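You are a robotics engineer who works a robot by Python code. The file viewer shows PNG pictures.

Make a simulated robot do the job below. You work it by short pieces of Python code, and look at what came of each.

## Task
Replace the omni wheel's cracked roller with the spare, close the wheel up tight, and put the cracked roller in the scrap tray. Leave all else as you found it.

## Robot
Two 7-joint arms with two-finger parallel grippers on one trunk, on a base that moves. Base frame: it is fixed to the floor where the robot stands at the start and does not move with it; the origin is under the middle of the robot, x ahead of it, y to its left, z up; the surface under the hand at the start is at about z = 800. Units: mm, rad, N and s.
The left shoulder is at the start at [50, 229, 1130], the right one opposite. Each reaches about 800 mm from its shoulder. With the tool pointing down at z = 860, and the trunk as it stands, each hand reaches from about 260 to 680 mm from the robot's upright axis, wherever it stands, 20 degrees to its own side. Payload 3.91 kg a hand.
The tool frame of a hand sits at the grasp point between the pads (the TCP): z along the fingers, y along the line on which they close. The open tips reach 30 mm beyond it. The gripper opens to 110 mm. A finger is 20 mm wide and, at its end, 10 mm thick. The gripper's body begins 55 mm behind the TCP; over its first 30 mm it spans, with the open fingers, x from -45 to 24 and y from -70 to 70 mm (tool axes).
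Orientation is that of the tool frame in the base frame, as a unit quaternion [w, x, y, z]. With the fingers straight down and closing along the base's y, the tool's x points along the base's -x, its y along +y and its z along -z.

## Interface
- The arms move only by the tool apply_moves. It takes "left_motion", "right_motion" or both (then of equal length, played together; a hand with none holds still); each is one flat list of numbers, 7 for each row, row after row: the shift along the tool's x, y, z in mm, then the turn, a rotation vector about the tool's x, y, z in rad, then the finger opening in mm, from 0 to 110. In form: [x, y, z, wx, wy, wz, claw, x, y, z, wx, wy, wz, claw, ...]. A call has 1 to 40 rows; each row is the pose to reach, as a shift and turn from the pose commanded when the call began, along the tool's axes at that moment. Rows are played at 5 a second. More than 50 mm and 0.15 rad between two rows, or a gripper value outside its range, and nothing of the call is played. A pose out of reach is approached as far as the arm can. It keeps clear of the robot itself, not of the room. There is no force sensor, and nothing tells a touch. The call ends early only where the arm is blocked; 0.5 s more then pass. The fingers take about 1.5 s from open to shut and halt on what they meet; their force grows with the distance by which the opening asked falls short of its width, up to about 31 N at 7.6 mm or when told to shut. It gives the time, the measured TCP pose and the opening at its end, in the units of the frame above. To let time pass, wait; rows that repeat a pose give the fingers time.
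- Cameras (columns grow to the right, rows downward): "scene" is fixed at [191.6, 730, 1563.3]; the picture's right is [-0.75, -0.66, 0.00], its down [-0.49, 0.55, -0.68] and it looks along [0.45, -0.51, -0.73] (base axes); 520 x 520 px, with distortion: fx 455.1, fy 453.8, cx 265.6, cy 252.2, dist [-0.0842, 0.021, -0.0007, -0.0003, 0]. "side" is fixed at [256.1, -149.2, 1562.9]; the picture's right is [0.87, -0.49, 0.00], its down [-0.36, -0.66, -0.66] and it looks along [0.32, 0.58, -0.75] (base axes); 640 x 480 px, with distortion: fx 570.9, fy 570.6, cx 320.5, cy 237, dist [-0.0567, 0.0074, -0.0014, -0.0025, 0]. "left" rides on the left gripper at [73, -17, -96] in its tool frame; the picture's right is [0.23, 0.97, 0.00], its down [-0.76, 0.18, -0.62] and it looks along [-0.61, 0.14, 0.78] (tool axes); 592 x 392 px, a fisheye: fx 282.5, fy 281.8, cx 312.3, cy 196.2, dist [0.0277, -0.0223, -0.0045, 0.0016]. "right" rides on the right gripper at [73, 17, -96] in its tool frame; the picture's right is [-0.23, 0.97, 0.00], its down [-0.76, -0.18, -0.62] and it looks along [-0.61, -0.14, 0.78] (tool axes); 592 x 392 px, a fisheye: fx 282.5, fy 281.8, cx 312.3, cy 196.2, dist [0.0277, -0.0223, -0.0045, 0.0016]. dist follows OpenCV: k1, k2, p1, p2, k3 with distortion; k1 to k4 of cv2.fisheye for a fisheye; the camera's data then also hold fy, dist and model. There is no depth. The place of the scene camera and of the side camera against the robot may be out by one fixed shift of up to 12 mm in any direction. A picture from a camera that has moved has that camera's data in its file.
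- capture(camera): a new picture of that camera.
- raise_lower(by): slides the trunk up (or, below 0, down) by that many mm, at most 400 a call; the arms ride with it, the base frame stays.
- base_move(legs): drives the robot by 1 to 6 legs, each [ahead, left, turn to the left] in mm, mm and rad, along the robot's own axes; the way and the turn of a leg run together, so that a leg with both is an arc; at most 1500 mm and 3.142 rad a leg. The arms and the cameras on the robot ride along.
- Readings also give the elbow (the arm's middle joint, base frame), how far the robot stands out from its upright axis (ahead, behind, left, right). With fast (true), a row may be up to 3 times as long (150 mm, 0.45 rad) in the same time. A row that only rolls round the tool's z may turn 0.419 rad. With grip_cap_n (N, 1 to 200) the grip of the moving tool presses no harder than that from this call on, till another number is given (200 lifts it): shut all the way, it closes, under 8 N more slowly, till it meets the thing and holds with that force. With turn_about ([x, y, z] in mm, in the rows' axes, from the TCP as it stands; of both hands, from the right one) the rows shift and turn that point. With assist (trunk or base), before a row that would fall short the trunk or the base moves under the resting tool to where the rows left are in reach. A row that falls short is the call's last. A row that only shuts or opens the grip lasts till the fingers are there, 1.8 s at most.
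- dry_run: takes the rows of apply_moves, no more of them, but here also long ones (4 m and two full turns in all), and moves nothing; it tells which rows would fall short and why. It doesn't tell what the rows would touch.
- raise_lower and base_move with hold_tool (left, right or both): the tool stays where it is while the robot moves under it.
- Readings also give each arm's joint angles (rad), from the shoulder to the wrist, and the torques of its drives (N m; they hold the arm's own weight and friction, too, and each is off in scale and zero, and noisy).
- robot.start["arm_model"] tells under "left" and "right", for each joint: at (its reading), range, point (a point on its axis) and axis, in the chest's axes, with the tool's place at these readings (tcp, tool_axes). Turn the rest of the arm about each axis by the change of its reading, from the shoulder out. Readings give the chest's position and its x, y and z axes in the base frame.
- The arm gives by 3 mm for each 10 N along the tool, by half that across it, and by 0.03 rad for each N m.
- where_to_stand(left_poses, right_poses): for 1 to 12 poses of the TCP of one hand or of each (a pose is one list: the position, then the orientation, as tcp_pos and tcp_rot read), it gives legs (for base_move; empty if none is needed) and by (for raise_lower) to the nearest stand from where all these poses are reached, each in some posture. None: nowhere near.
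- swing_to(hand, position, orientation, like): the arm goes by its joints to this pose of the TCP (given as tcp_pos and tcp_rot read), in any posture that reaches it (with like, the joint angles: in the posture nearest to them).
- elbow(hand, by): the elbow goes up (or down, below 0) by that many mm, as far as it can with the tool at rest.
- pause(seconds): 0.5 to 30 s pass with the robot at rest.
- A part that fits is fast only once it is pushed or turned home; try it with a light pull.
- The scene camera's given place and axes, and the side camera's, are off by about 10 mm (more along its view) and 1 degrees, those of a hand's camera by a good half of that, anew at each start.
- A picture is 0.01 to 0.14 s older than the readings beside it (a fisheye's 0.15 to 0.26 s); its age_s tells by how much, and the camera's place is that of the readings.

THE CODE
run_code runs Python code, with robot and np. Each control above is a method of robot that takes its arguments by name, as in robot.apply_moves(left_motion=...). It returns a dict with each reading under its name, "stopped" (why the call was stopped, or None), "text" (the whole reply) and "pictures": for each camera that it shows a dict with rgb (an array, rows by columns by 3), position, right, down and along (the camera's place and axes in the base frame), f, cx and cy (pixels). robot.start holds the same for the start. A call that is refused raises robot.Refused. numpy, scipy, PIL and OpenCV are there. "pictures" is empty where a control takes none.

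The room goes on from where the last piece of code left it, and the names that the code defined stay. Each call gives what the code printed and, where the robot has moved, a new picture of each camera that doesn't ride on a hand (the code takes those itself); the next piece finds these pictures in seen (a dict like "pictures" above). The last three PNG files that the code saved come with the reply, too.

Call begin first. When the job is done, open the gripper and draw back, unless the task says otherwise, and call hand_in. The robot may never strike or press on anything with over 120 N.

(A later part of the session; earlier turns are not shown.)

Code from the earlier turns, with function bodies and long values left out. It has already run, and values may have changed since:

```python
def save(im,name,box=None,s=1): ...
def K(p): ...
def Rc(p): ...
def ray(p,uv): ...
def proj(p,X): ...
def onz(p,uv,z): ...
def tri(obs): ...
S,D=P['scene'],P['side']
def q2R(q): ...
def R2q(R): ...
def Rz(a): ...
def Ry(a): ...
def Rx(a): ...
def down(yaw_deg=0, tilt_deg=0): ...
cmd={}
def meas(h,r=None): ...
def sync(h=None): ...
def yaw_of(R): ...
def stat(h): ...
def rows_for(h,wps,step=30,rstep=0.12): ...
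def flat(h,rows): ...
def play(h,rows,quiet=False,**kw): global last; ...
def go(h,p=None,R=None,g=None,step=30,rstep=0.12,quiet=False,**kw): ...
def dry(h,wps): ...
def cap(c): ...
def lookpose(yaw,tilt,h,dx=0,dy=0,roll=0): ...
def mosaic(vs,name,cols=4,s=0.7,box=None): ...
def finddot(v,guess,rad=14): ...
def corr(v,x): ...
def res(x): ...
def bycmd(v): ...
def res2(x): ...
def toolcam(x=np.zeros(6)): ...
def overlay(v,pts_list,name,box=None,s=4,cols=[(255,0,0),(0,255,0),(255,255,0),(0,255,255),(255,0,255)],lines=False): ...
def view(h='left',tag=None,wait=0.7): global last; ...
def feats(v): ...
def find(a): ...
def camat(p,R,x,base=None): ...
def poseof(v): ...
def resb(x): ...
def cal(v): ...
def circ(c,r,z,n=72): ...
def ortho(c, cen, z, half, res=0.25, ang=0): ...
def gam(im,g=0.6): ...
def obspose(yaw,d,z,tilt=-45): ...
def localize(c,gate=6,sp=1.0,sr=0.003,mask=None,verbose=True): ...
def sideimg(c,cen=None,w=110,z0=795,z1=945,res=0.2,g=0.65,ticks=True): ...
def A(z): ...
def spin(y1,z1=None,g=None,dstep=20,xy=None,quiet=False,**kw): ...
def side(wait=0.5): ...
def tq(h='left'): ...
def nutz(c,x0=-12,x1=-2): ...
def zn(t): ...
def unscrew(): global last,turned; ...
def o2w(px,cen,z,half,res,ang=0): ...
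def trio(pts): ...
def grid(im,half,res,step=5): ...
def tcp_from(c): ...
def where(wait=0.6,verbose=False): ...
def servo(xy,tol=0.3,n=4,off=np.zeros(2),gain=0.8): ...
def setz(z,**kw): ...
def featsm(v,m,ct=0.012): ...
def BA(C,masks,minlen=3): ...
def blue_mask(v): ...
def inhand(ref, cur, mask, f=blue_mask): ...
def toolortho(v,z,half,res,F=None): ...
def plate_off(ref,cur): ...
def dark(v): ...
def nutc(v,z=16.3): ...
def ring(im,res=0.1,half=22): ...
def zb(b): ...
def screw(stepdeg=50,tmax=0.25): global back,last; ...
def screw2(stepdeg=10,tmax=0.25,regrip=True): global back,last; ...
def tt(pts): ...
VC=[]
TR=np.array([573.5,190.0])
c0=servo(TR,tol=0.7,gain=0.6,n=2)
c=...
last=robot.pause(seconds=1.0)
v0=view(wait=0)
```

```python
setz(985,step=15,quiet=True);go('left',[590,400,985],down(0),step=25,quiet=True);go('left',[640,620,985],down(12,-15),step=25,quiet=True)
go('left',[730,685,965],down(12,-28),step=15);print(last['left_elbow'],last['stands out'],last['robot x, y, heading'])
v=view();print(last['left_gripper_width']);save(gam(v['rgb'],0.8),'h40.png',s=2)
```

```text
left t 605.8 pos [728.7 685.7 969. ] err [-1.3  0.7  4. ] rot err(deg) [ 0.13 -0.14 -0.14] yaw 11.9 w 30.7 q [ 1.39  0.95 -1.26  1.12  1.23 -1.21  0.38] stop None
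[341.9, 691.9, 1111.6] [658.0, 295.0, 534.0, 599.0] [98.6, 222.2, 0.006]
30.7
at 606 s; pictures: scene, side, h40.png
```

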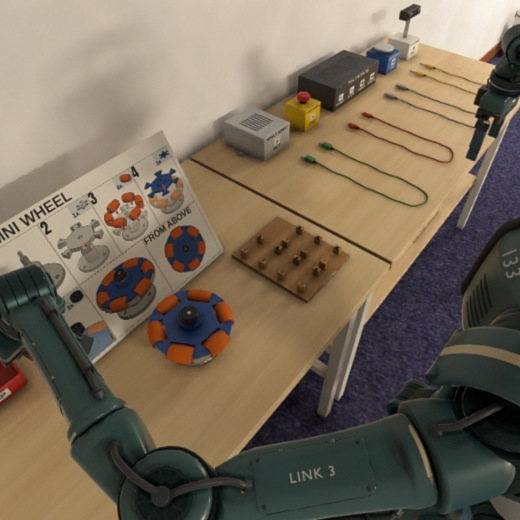

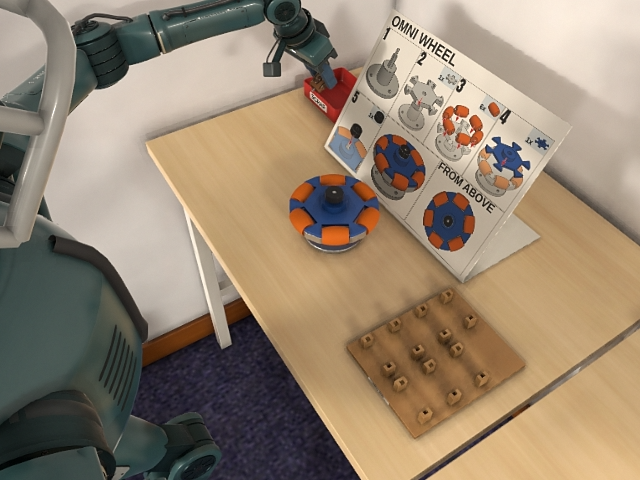

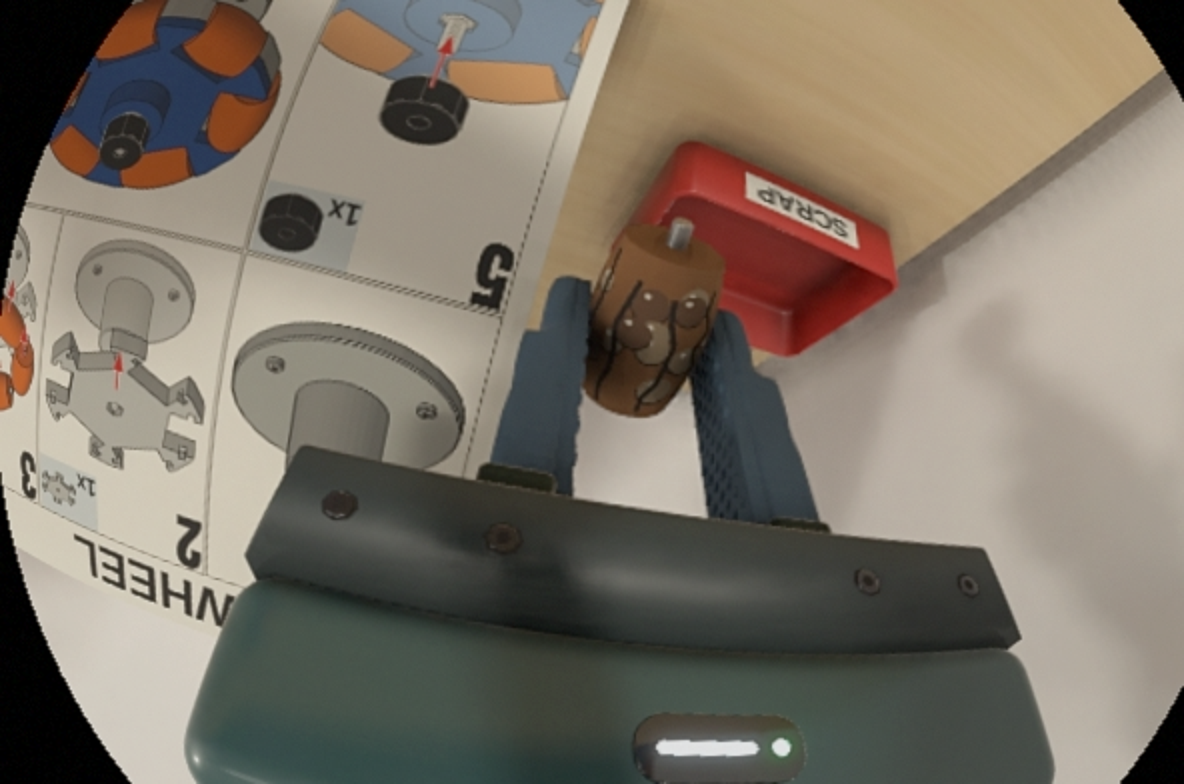

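```python
last=robot.base_move(legs=[[40,85,0]]);print(last['text']);sync()
for tilt in (-22,-26,-30,-34):
    R=down(12,tilt);p=np.array([834,778,825])-R@[5,0,20.3];print(tilt,p);dry('left',[(p+[0,0,70],R,0),(p,R,0)])
v=view();c=cal(v);save(gam(v['rgb'],0.8),'h41.png',s=2);save(gam(ortho(c,[820,780],842,140,0.3),0.8),'o41.png')
```

```text
time_s: 608.1
left_tcp_pos: [768.2, 771.6, 968.1]
left_tcp_rot: [0.24, -0.101, 0.965, 0.025]
left_gripper_width: 30.7
left_joint angles: [1.391, 0.944, -1.265, 1.121, 1.229, -1.211, 0.382]
left_joint torques: [10.56, 1.76, 4.16, 0.64, -0.06, 0.73, -0.09]
left_elbow: [384.0, 780.0, 1110.3]
right_tcp_pos: [437.9, -113.1, 1060.0]
right_tcp_rot: [0.0, -0.001, 1.0, -0.001]
right_gripper_width: 110.1
right_joint angles: [1.85, 1.648, -1.442, 2.114, -1.372, 1.929, -2.641]
right_joint torques: [4.53, -2.5, 6.13, -0.97, 0.04, 0.12, -0.07]
right_elbow: [181.8, -231.6, 1140.5]
trunk travel left (down, up): [-360.0, 143.0]
robot x, y, heading: [134.3, 310.2, 0.003]
stands out: [658.0, 295.0, 534.0, 599.0]
chest position: [137.5, 308.9, 1139.9]
chest axes: [[1.0, 0.0017, -0.0001], [-0.0017, 1.0, -0.0004], [0.0001, 0.0004, 1.0]]
-22 [831.1  777.38 845.69]
left hand would fall short: row 1, 2 (row 1: the arm is stretched; short by 7.0 mm and 0.0 rad; no clear posture reaches the last pose from here; it does with the base 100.0 mm ahead and 0.0 to the left; it does with the tool turned by [0.105, -0.506, 0.0] rad about the base axes; with assist the robot looks for a place from which the rows are in reach)
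-26 [829.69 777.08 845.44]
left hand would fall short: row 2 (row 2: the arm is stretched; short by 17.0 mm and 0.0 rad; the last pose is in reach with the trunk moved by -50.0 mm; with assist the robot looks for a place from which the rows are in reach)
-30 [828.31 776.79 845.08]
every row is in reach
-34 [826.95 776.5  844.63]
every row is in reach
at 609 s; pictures: scene, side, h41.png, o41.png
```

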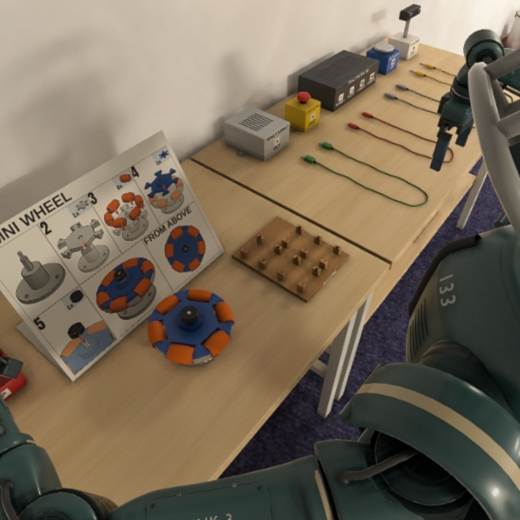

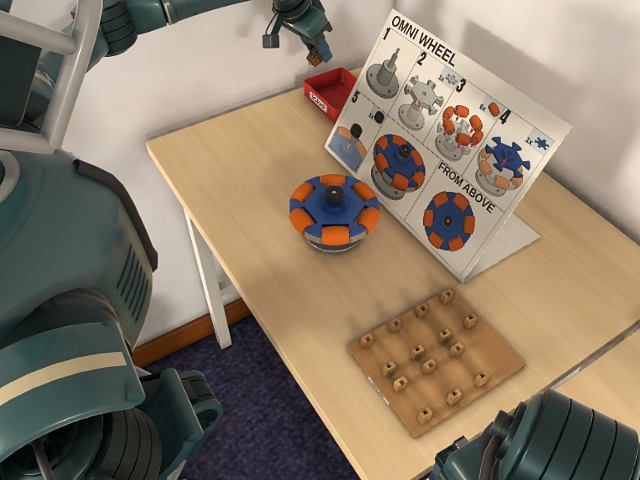

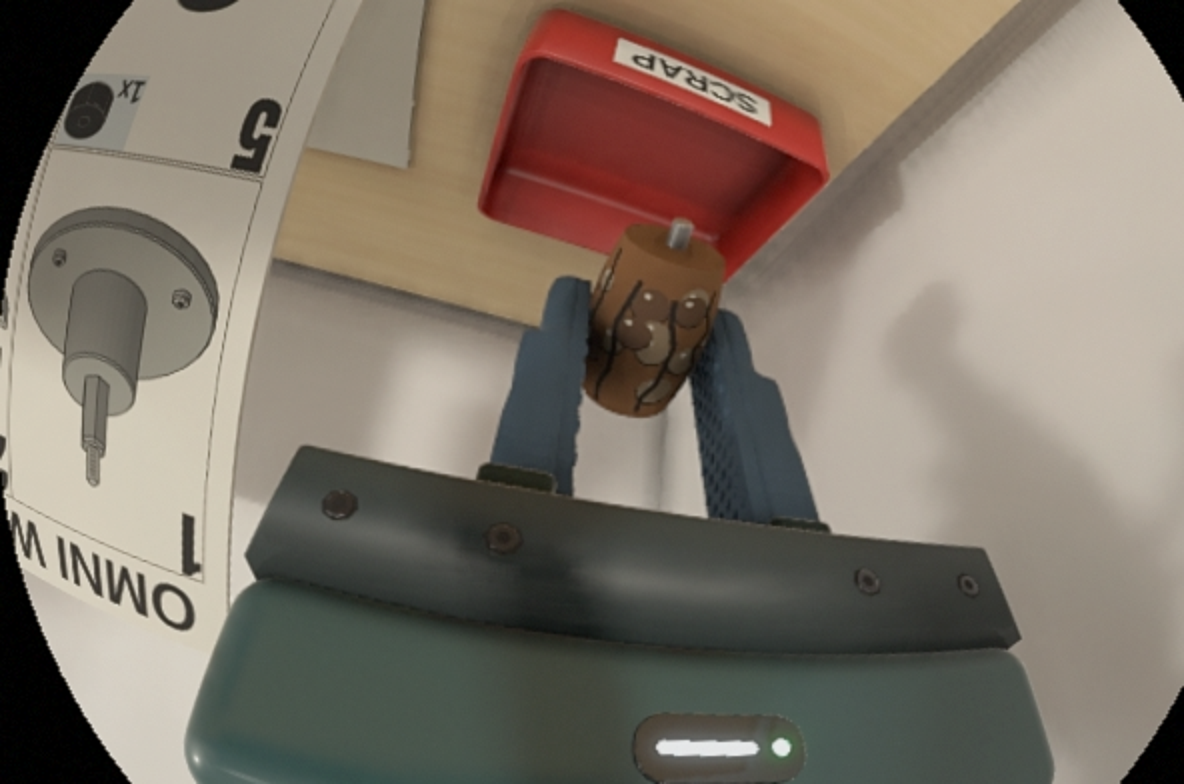

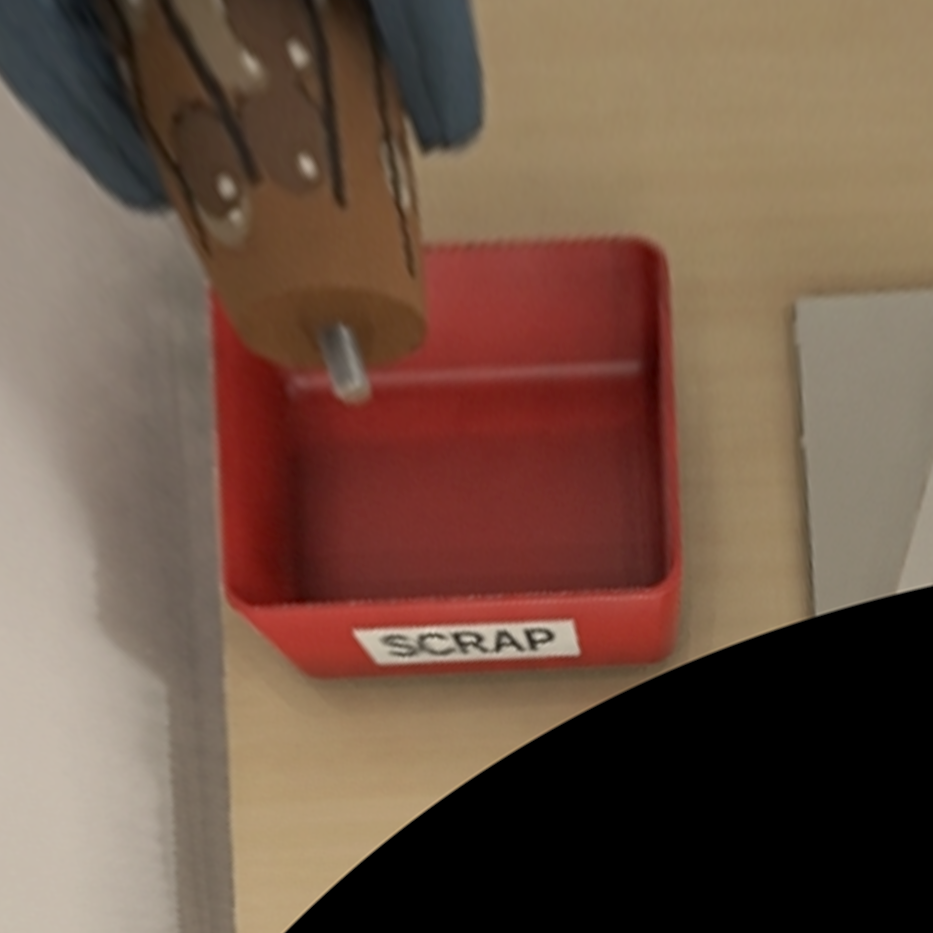

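```python
last=robot.raise_lower(by=-45);sync();stat('left');print(last['left_elbow'])
RT=down(12,-30);PT=np.array([834,780,825])-RT@[5,0,20.3]
go('left',PT+[0,0,65],RT,step=8);print(last['left_elbow'],last['stands out'])
go('left',PT+[0,0,14],RT,step=4);v0=view();print(tq())
for dz in (9,6,4,2,0,-2,-4):
    go('left',PT+[0,0,dz],quiet=True);last=robot.pause(seconds=0.5);print(dz,meas('left')[0],meas('left')[0]-cmd['left'][0],tq())
v=view(wait=0);mosaic([gam(a['rgb'],0.8) for a in (v0,v)],'h42.png',2,1.6)
```

```text
left t 610.0 pos [768.6 772.5 923.1] err [0. 0. 0.] rot err(deg) [0. 0. 0.] yaw 11.9 w 30.7 q [ 1.38  0.94 -1.26  1.12  1.22 -1.21  0.38] stop None
[380.8, 776.0, 1064.4]
left t 612.0 pos [827.4 776.7 910.1] err [-0.91 -2.09  0.02] rot err(deg) [-0.03  0.05 -0.36] yaw 11.6 w 30.7 q [ 1.42  0.69 -1.23  0.65  1.22 -1.1   0.16] stop None
[436.9, 719.1, 1065.5] [719.0, 295.0, 521.0, 599.0]
left t 615.1 pos [828.1 777.5 860.8] err [-0.21 -1.29  1.72] rot err(deg) [-0.08 -0.06 -0.14] yaw 11.9 w 30.7 q [ 1.33  0.66 -1.21  0.6   1.22 -1.01  0.14] stop None
[12.2   1.86  2.36  1.44 -0.05  0.76 -0.06]
9 [827.5 777.8 854.7] [-0.81 -0.99  0.62] [12.26  2.36  2.33  1.34 -0.05  0.77 -0.06]
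6 [828.3 778.1 852. ] [-0.01 -0.69  0.92] [12.37  1.85  2.3   1.5  -0.05  0.75 -0.05]
4 [827.7 778.5 849.5] [-0.61 -0.29  0.42] [12.29  2.33  2.25  1.49 -0.05  0.76 -0.06]
2 [826.3 777.3 848.9] [-2.01 -1.49  1.82] [11.98  1.56  2.29  1.26 -0.03  0.82 -0.08]
0 [826.3 777.3 848.7] [-2.01 -1.49  3.62] [10.68  1.57  1.74  1.24  0.06  0.37 -0.05]
-2 [826.4 777.2 848.7] [-1.91 -1.59  5.62] [10.01  1.32  1.55  1.08  0.1   0.23 -0.05]
-4 [826.3 777.3 848.6] [-2.01 -1.49  7.52] [ 8.7   1.68  1.13  0.64  0.01 -0.23 -0.07]
at 623 s; pictures: scene, side, h42.png
```

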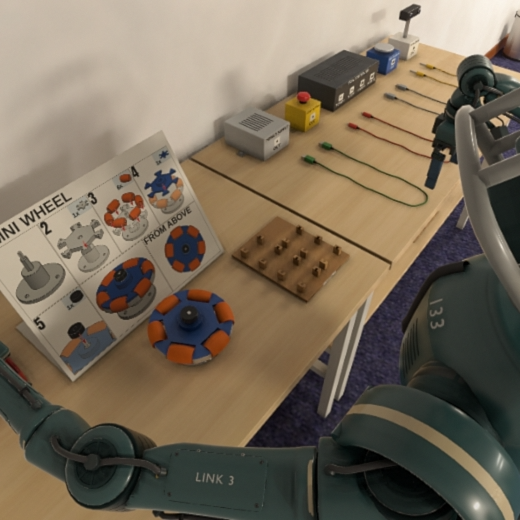

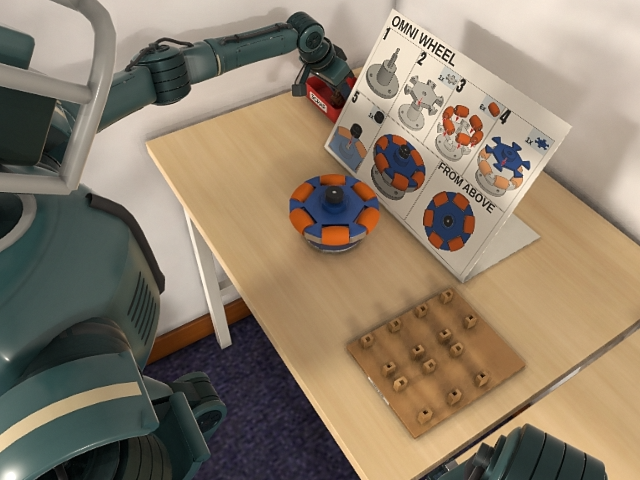

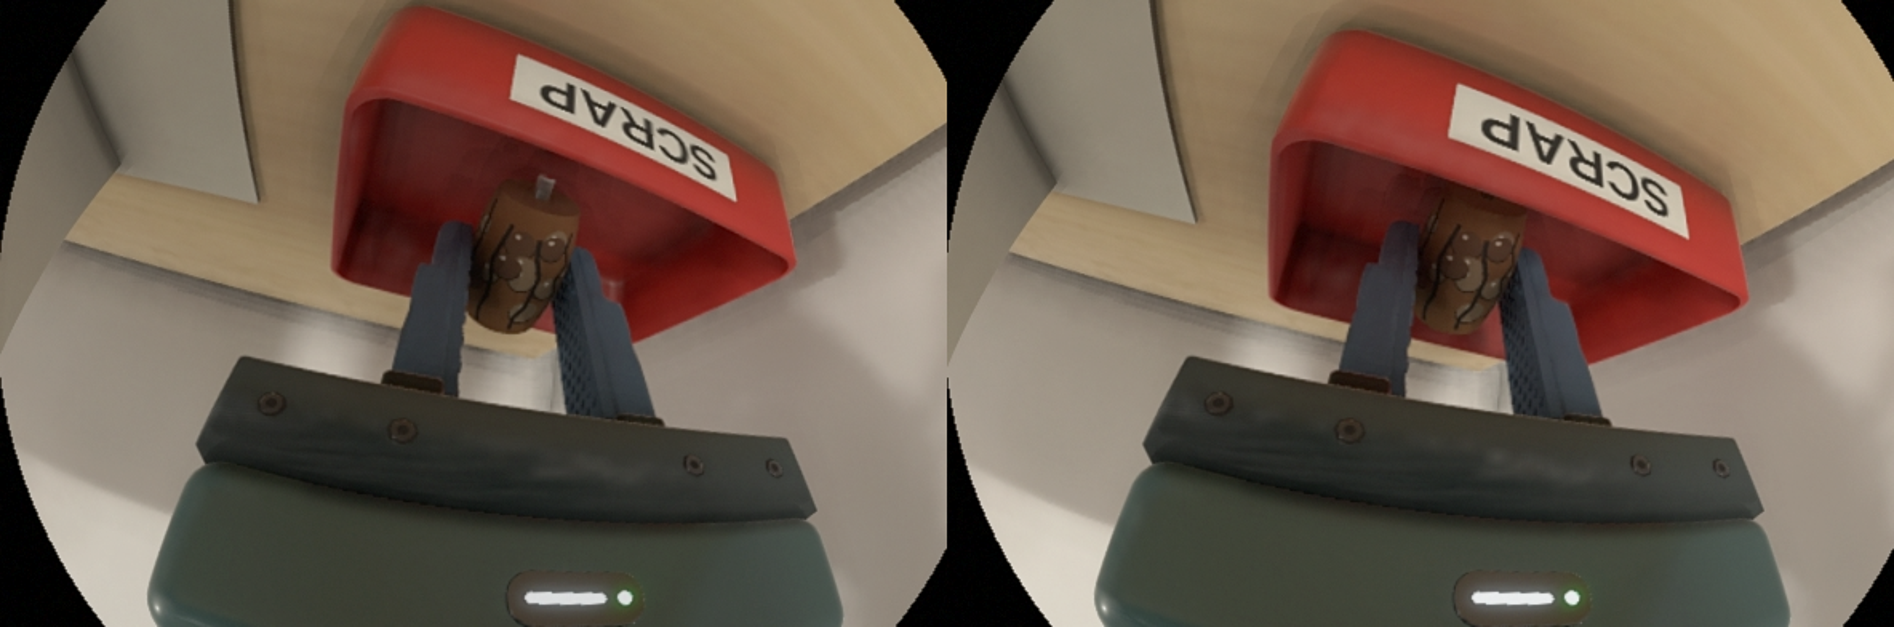

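```python
go('left',PT+[-1,0,2.2],step=3,quiet=True);print(tq())
for g in (26,30,34,40,50): go('left',g=g,quiet=True)
last=robot.pause(seconds=1.5);v0=view(wait=0)
go('left',PT+[-10,0,70],step=6);v=view(wait=1.5)
mosaic([gam(a['rgb'],0.7) for a in (v0,v)],'h43.png',2,1.6)
```

```text
[11.65  2.42  2.29  1.06 -0.01  0.54 -0.11]
left t 631.2 pos [817.3 777.8 917.5] err [-1.01 -0.99  2.42] rot err(deg) [ 0.06 -0.05 -0.22] yaw 11.8 w 50.3 q [ 1.43  0.75 -1.27  0.76  1.24 -1.13  0.21] stop None
at 633 s; pictures: scene, side, h43.png
```

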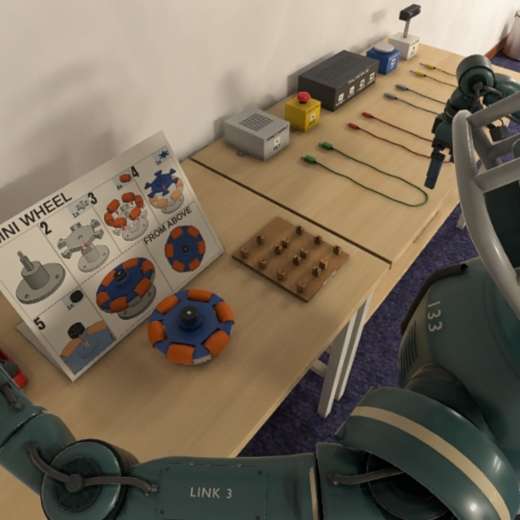

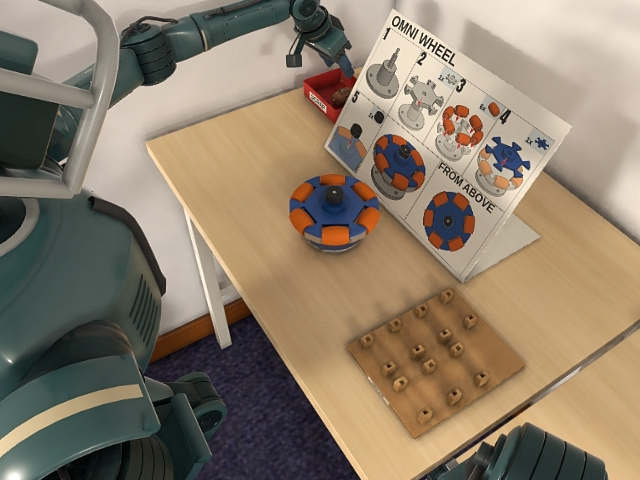

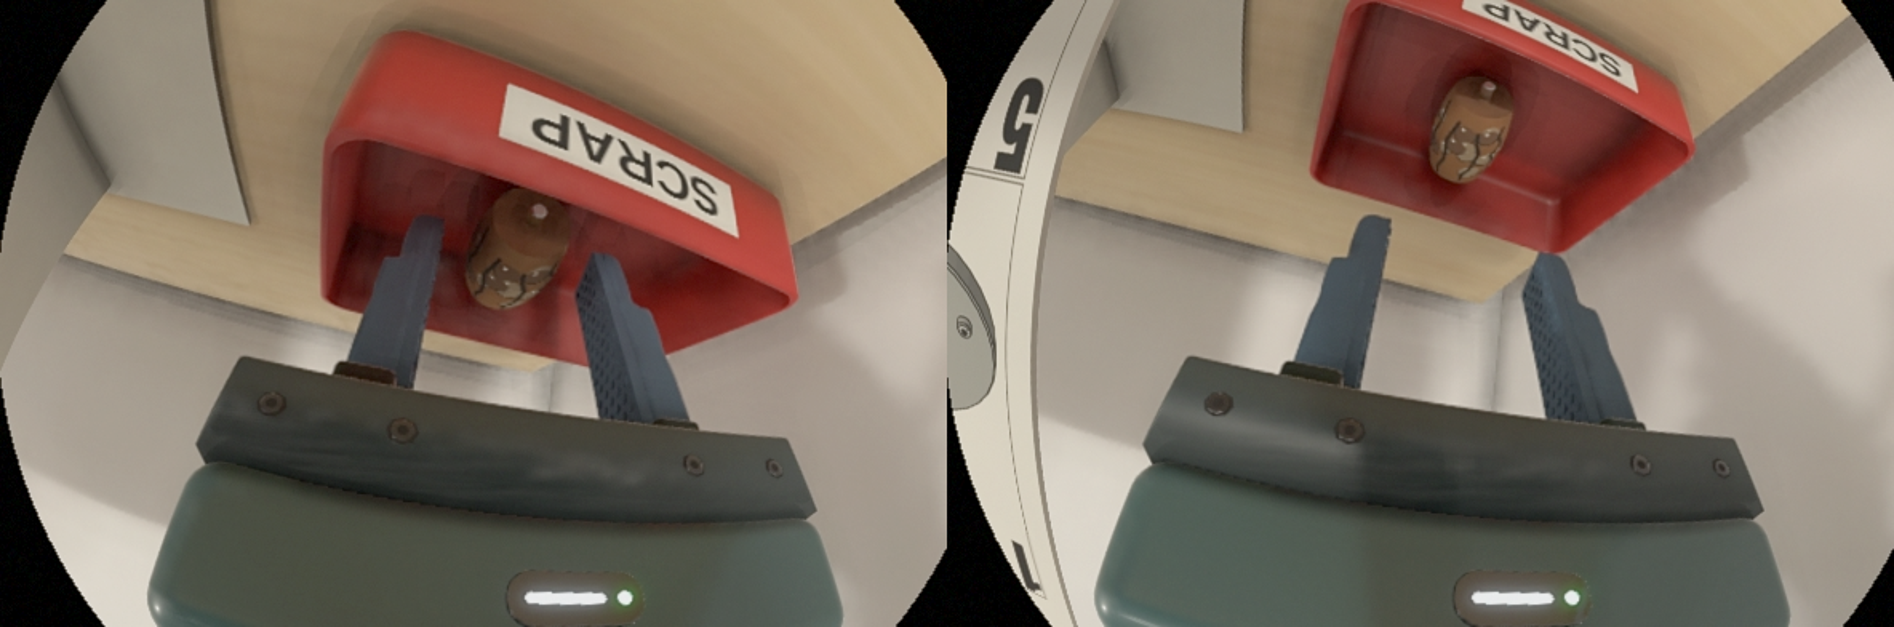

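```python
go('left',[772,770,930],down(12,-28),step=10,quiet=True)
last=robot.raise_lower(by=45);last=robot.base_move(legs=[[-40,-85,0]]);sync();print(last['stopped'],last['robot x, y, heading'],meas('left')[0])
go('left',[640,620,1000],down(10,-15),step=20,quiet=True)
go('left',[630,455,1000],down(0),g=110,step=20,quiet=True,grip_cap_n=200);v=view();save(gam(v['rgb'],0.8),'h44.png',s=2)
go('left',[470,440,1060],down(0),step=25)
last=robot.base_move(legs=[[-90,-200,0]]);sync();last=robot.pause(seconds=2);print(last['text'])
a=cap('scene');b=cap('side')
mosaic([S['rgb'],a['rgb']],'f1.png',2,1.7);mosaic([D['rgb'],b['rgb']],'f2.png',2,1.45)
```

```text
None [99.0, 222.8, 0.001] [732.3 684.3 975.2]
left t 643.9 pos [ 468.5  439.7 1060. ] err [-1.5 -0.3  0. ] rot err(deg) [ 0.23 -0.11  0.11] yaw 0.1 w 110.0 q [ 1.68  0.96 -1.3   2.09  1.81 -1.85  1.17] stop None
time_s: 648.1
left_tcp_pos: [381.0, 236.4, 1061.6]
left_tcp_rot: [0.0, 0.003, 1.0, 0.002]
left_gripper_width: 110.0
left_joint angles: [1.681, 0.956, -1.304, 2.086, 1.806, -1.85, 1.169]
left_joint torques: [7.63, -0.61, 3.75, -1.02, 0.03, 0.03, -0.06]
left_elbow: [251.1, 492.0, 1163.9]
right_tcp_pos: [307.7, -400.4, 1059.8]
right_tcp_rot: [0.0, 0.001, 1.0, -0.001]
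right_gripper_width: 110.1
right_joint angles: [1.868, 1.646, -1.454, 2.112, -1.37, 1.934, -2.639]
right_joint torques: [4.35, -2.8, 6.37, -0.99, -0.02, 0.09, -0.07]
right_elbow: [52.9, -517.2, 1139.3]
trunk travel left (down, up): [-358.0, 145.0]
robot x, y, heading: [6.3, 24.2, 0.003]
stands out: [418.0, 295.0, 536.0, 599.0]
chest position: [8.4, 22.7, 1137.9]
chest axes: [[1.0, -0.0017, 0.0], [0.0017, 1.0, 0.0], [0.0, 0.0, 1.0]]
at 648 s; pictures: scene, side, h44.png, f1.png, f2.png
```

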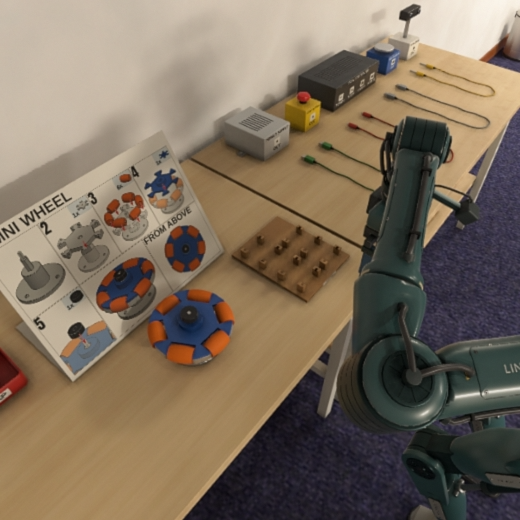

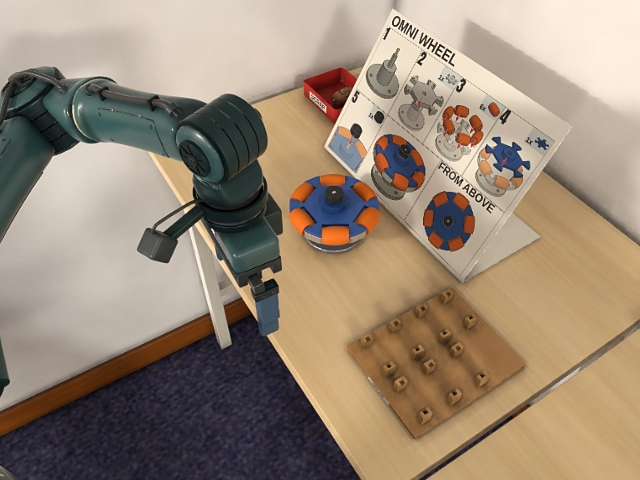

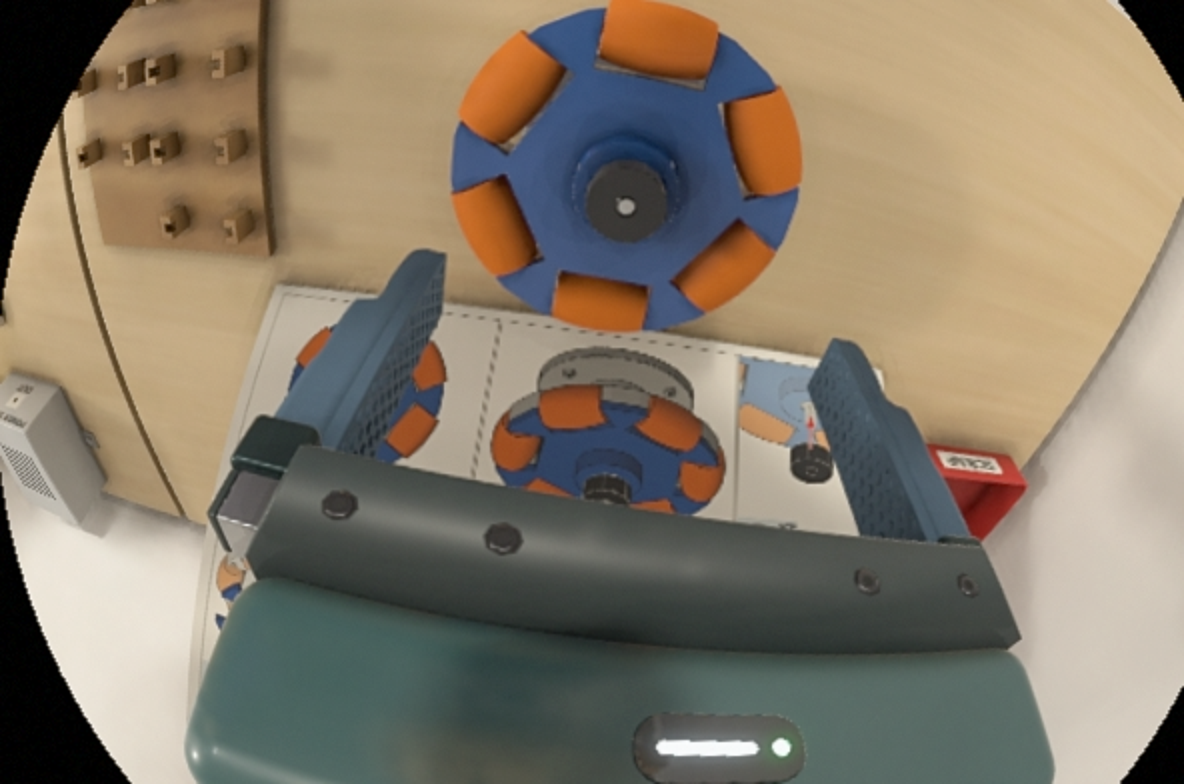

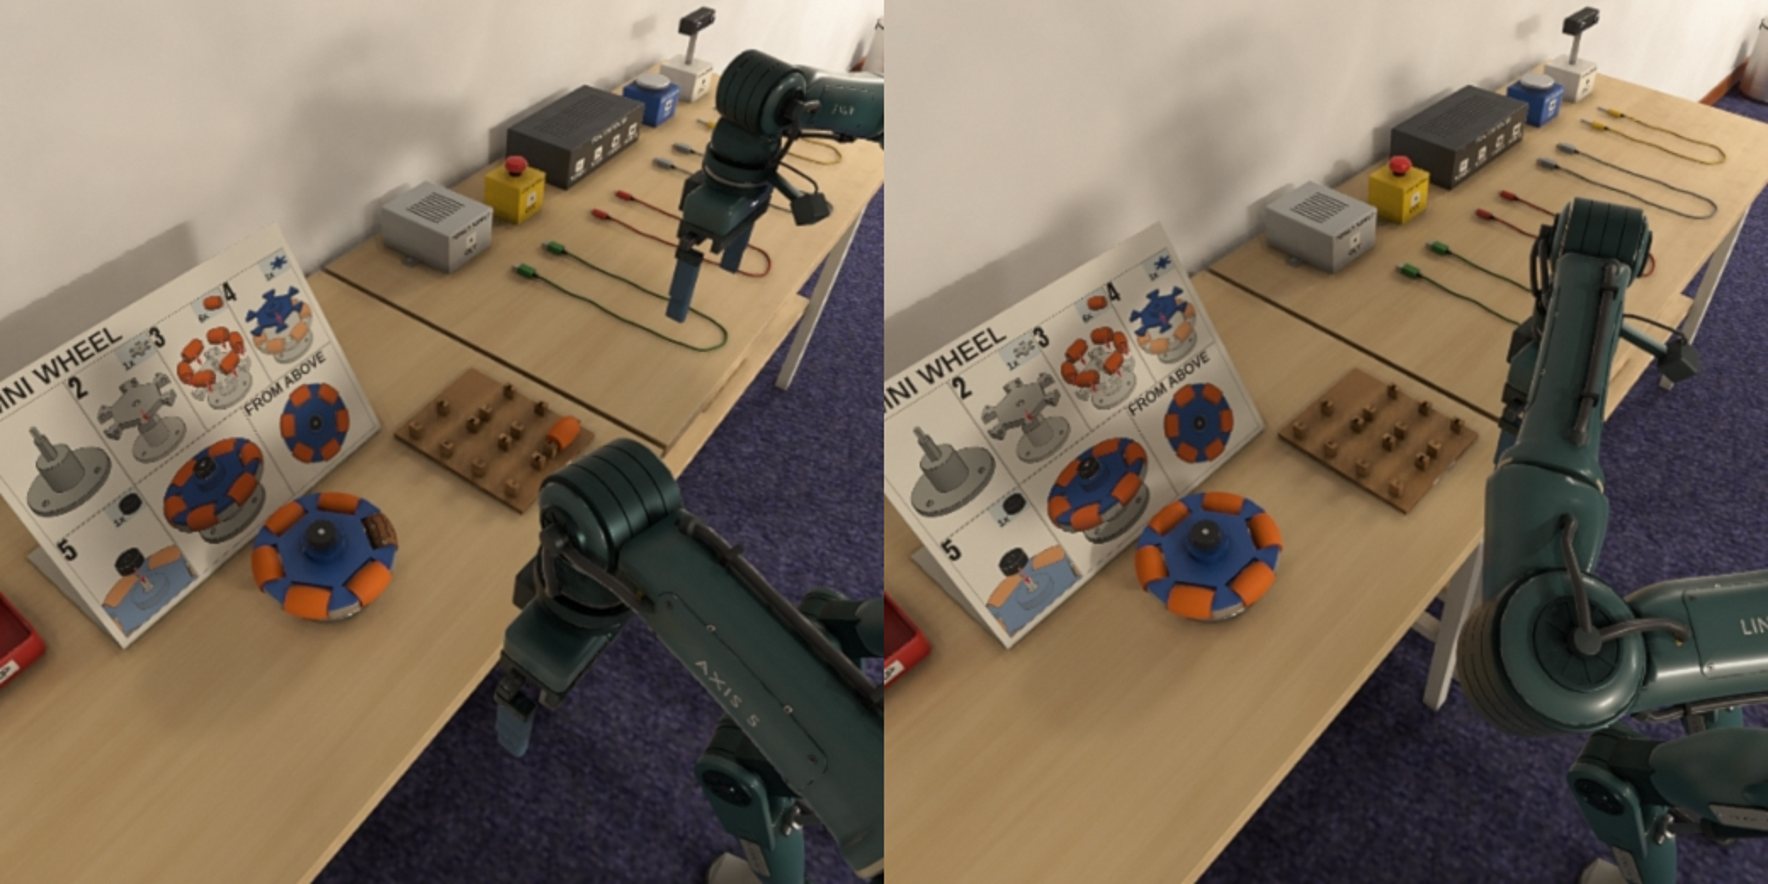

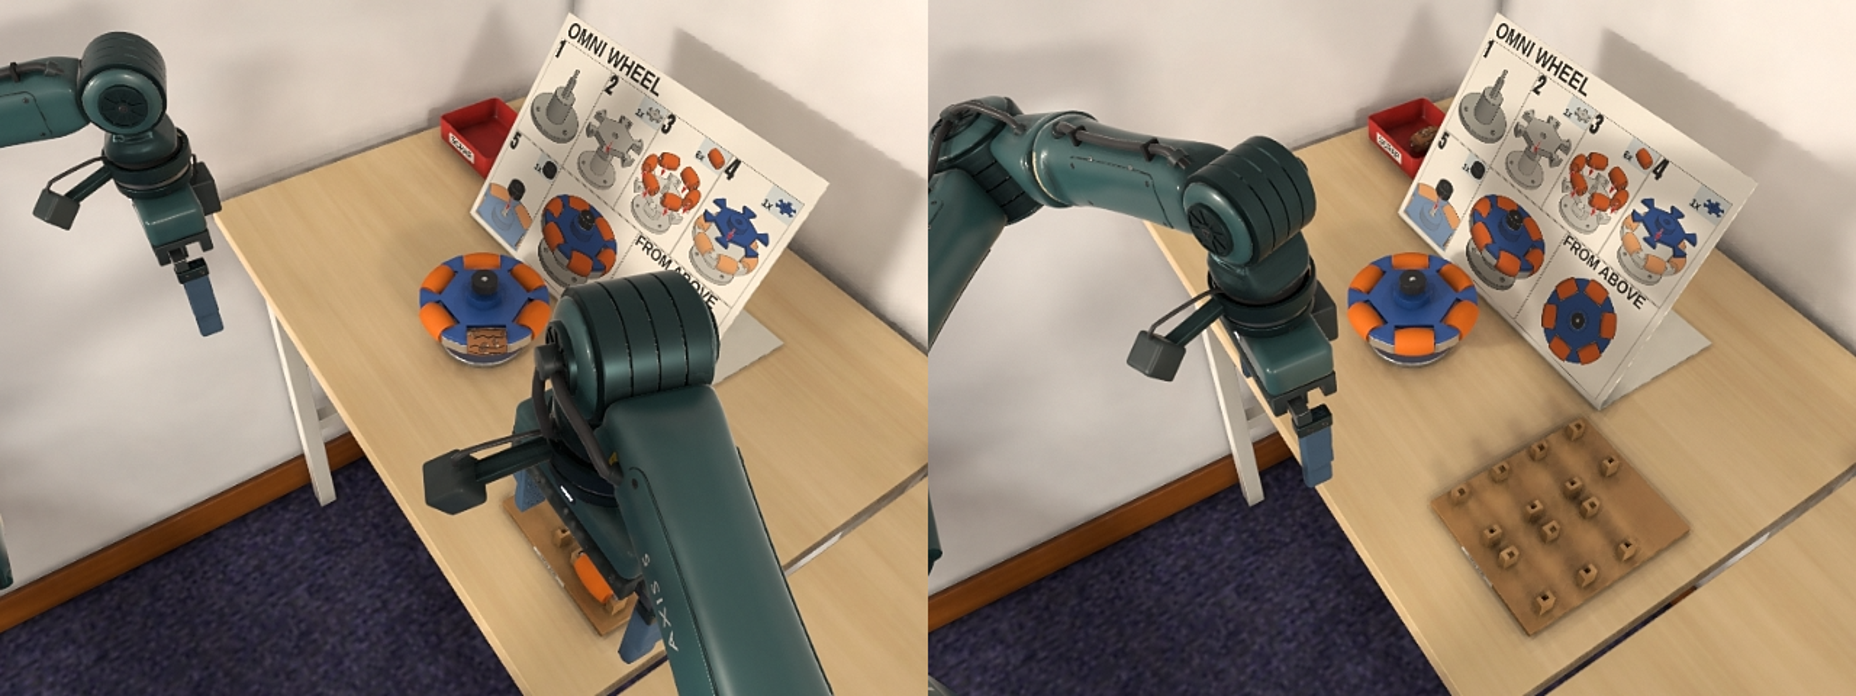

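Request:
hand_in()

```text
Handed in.
```

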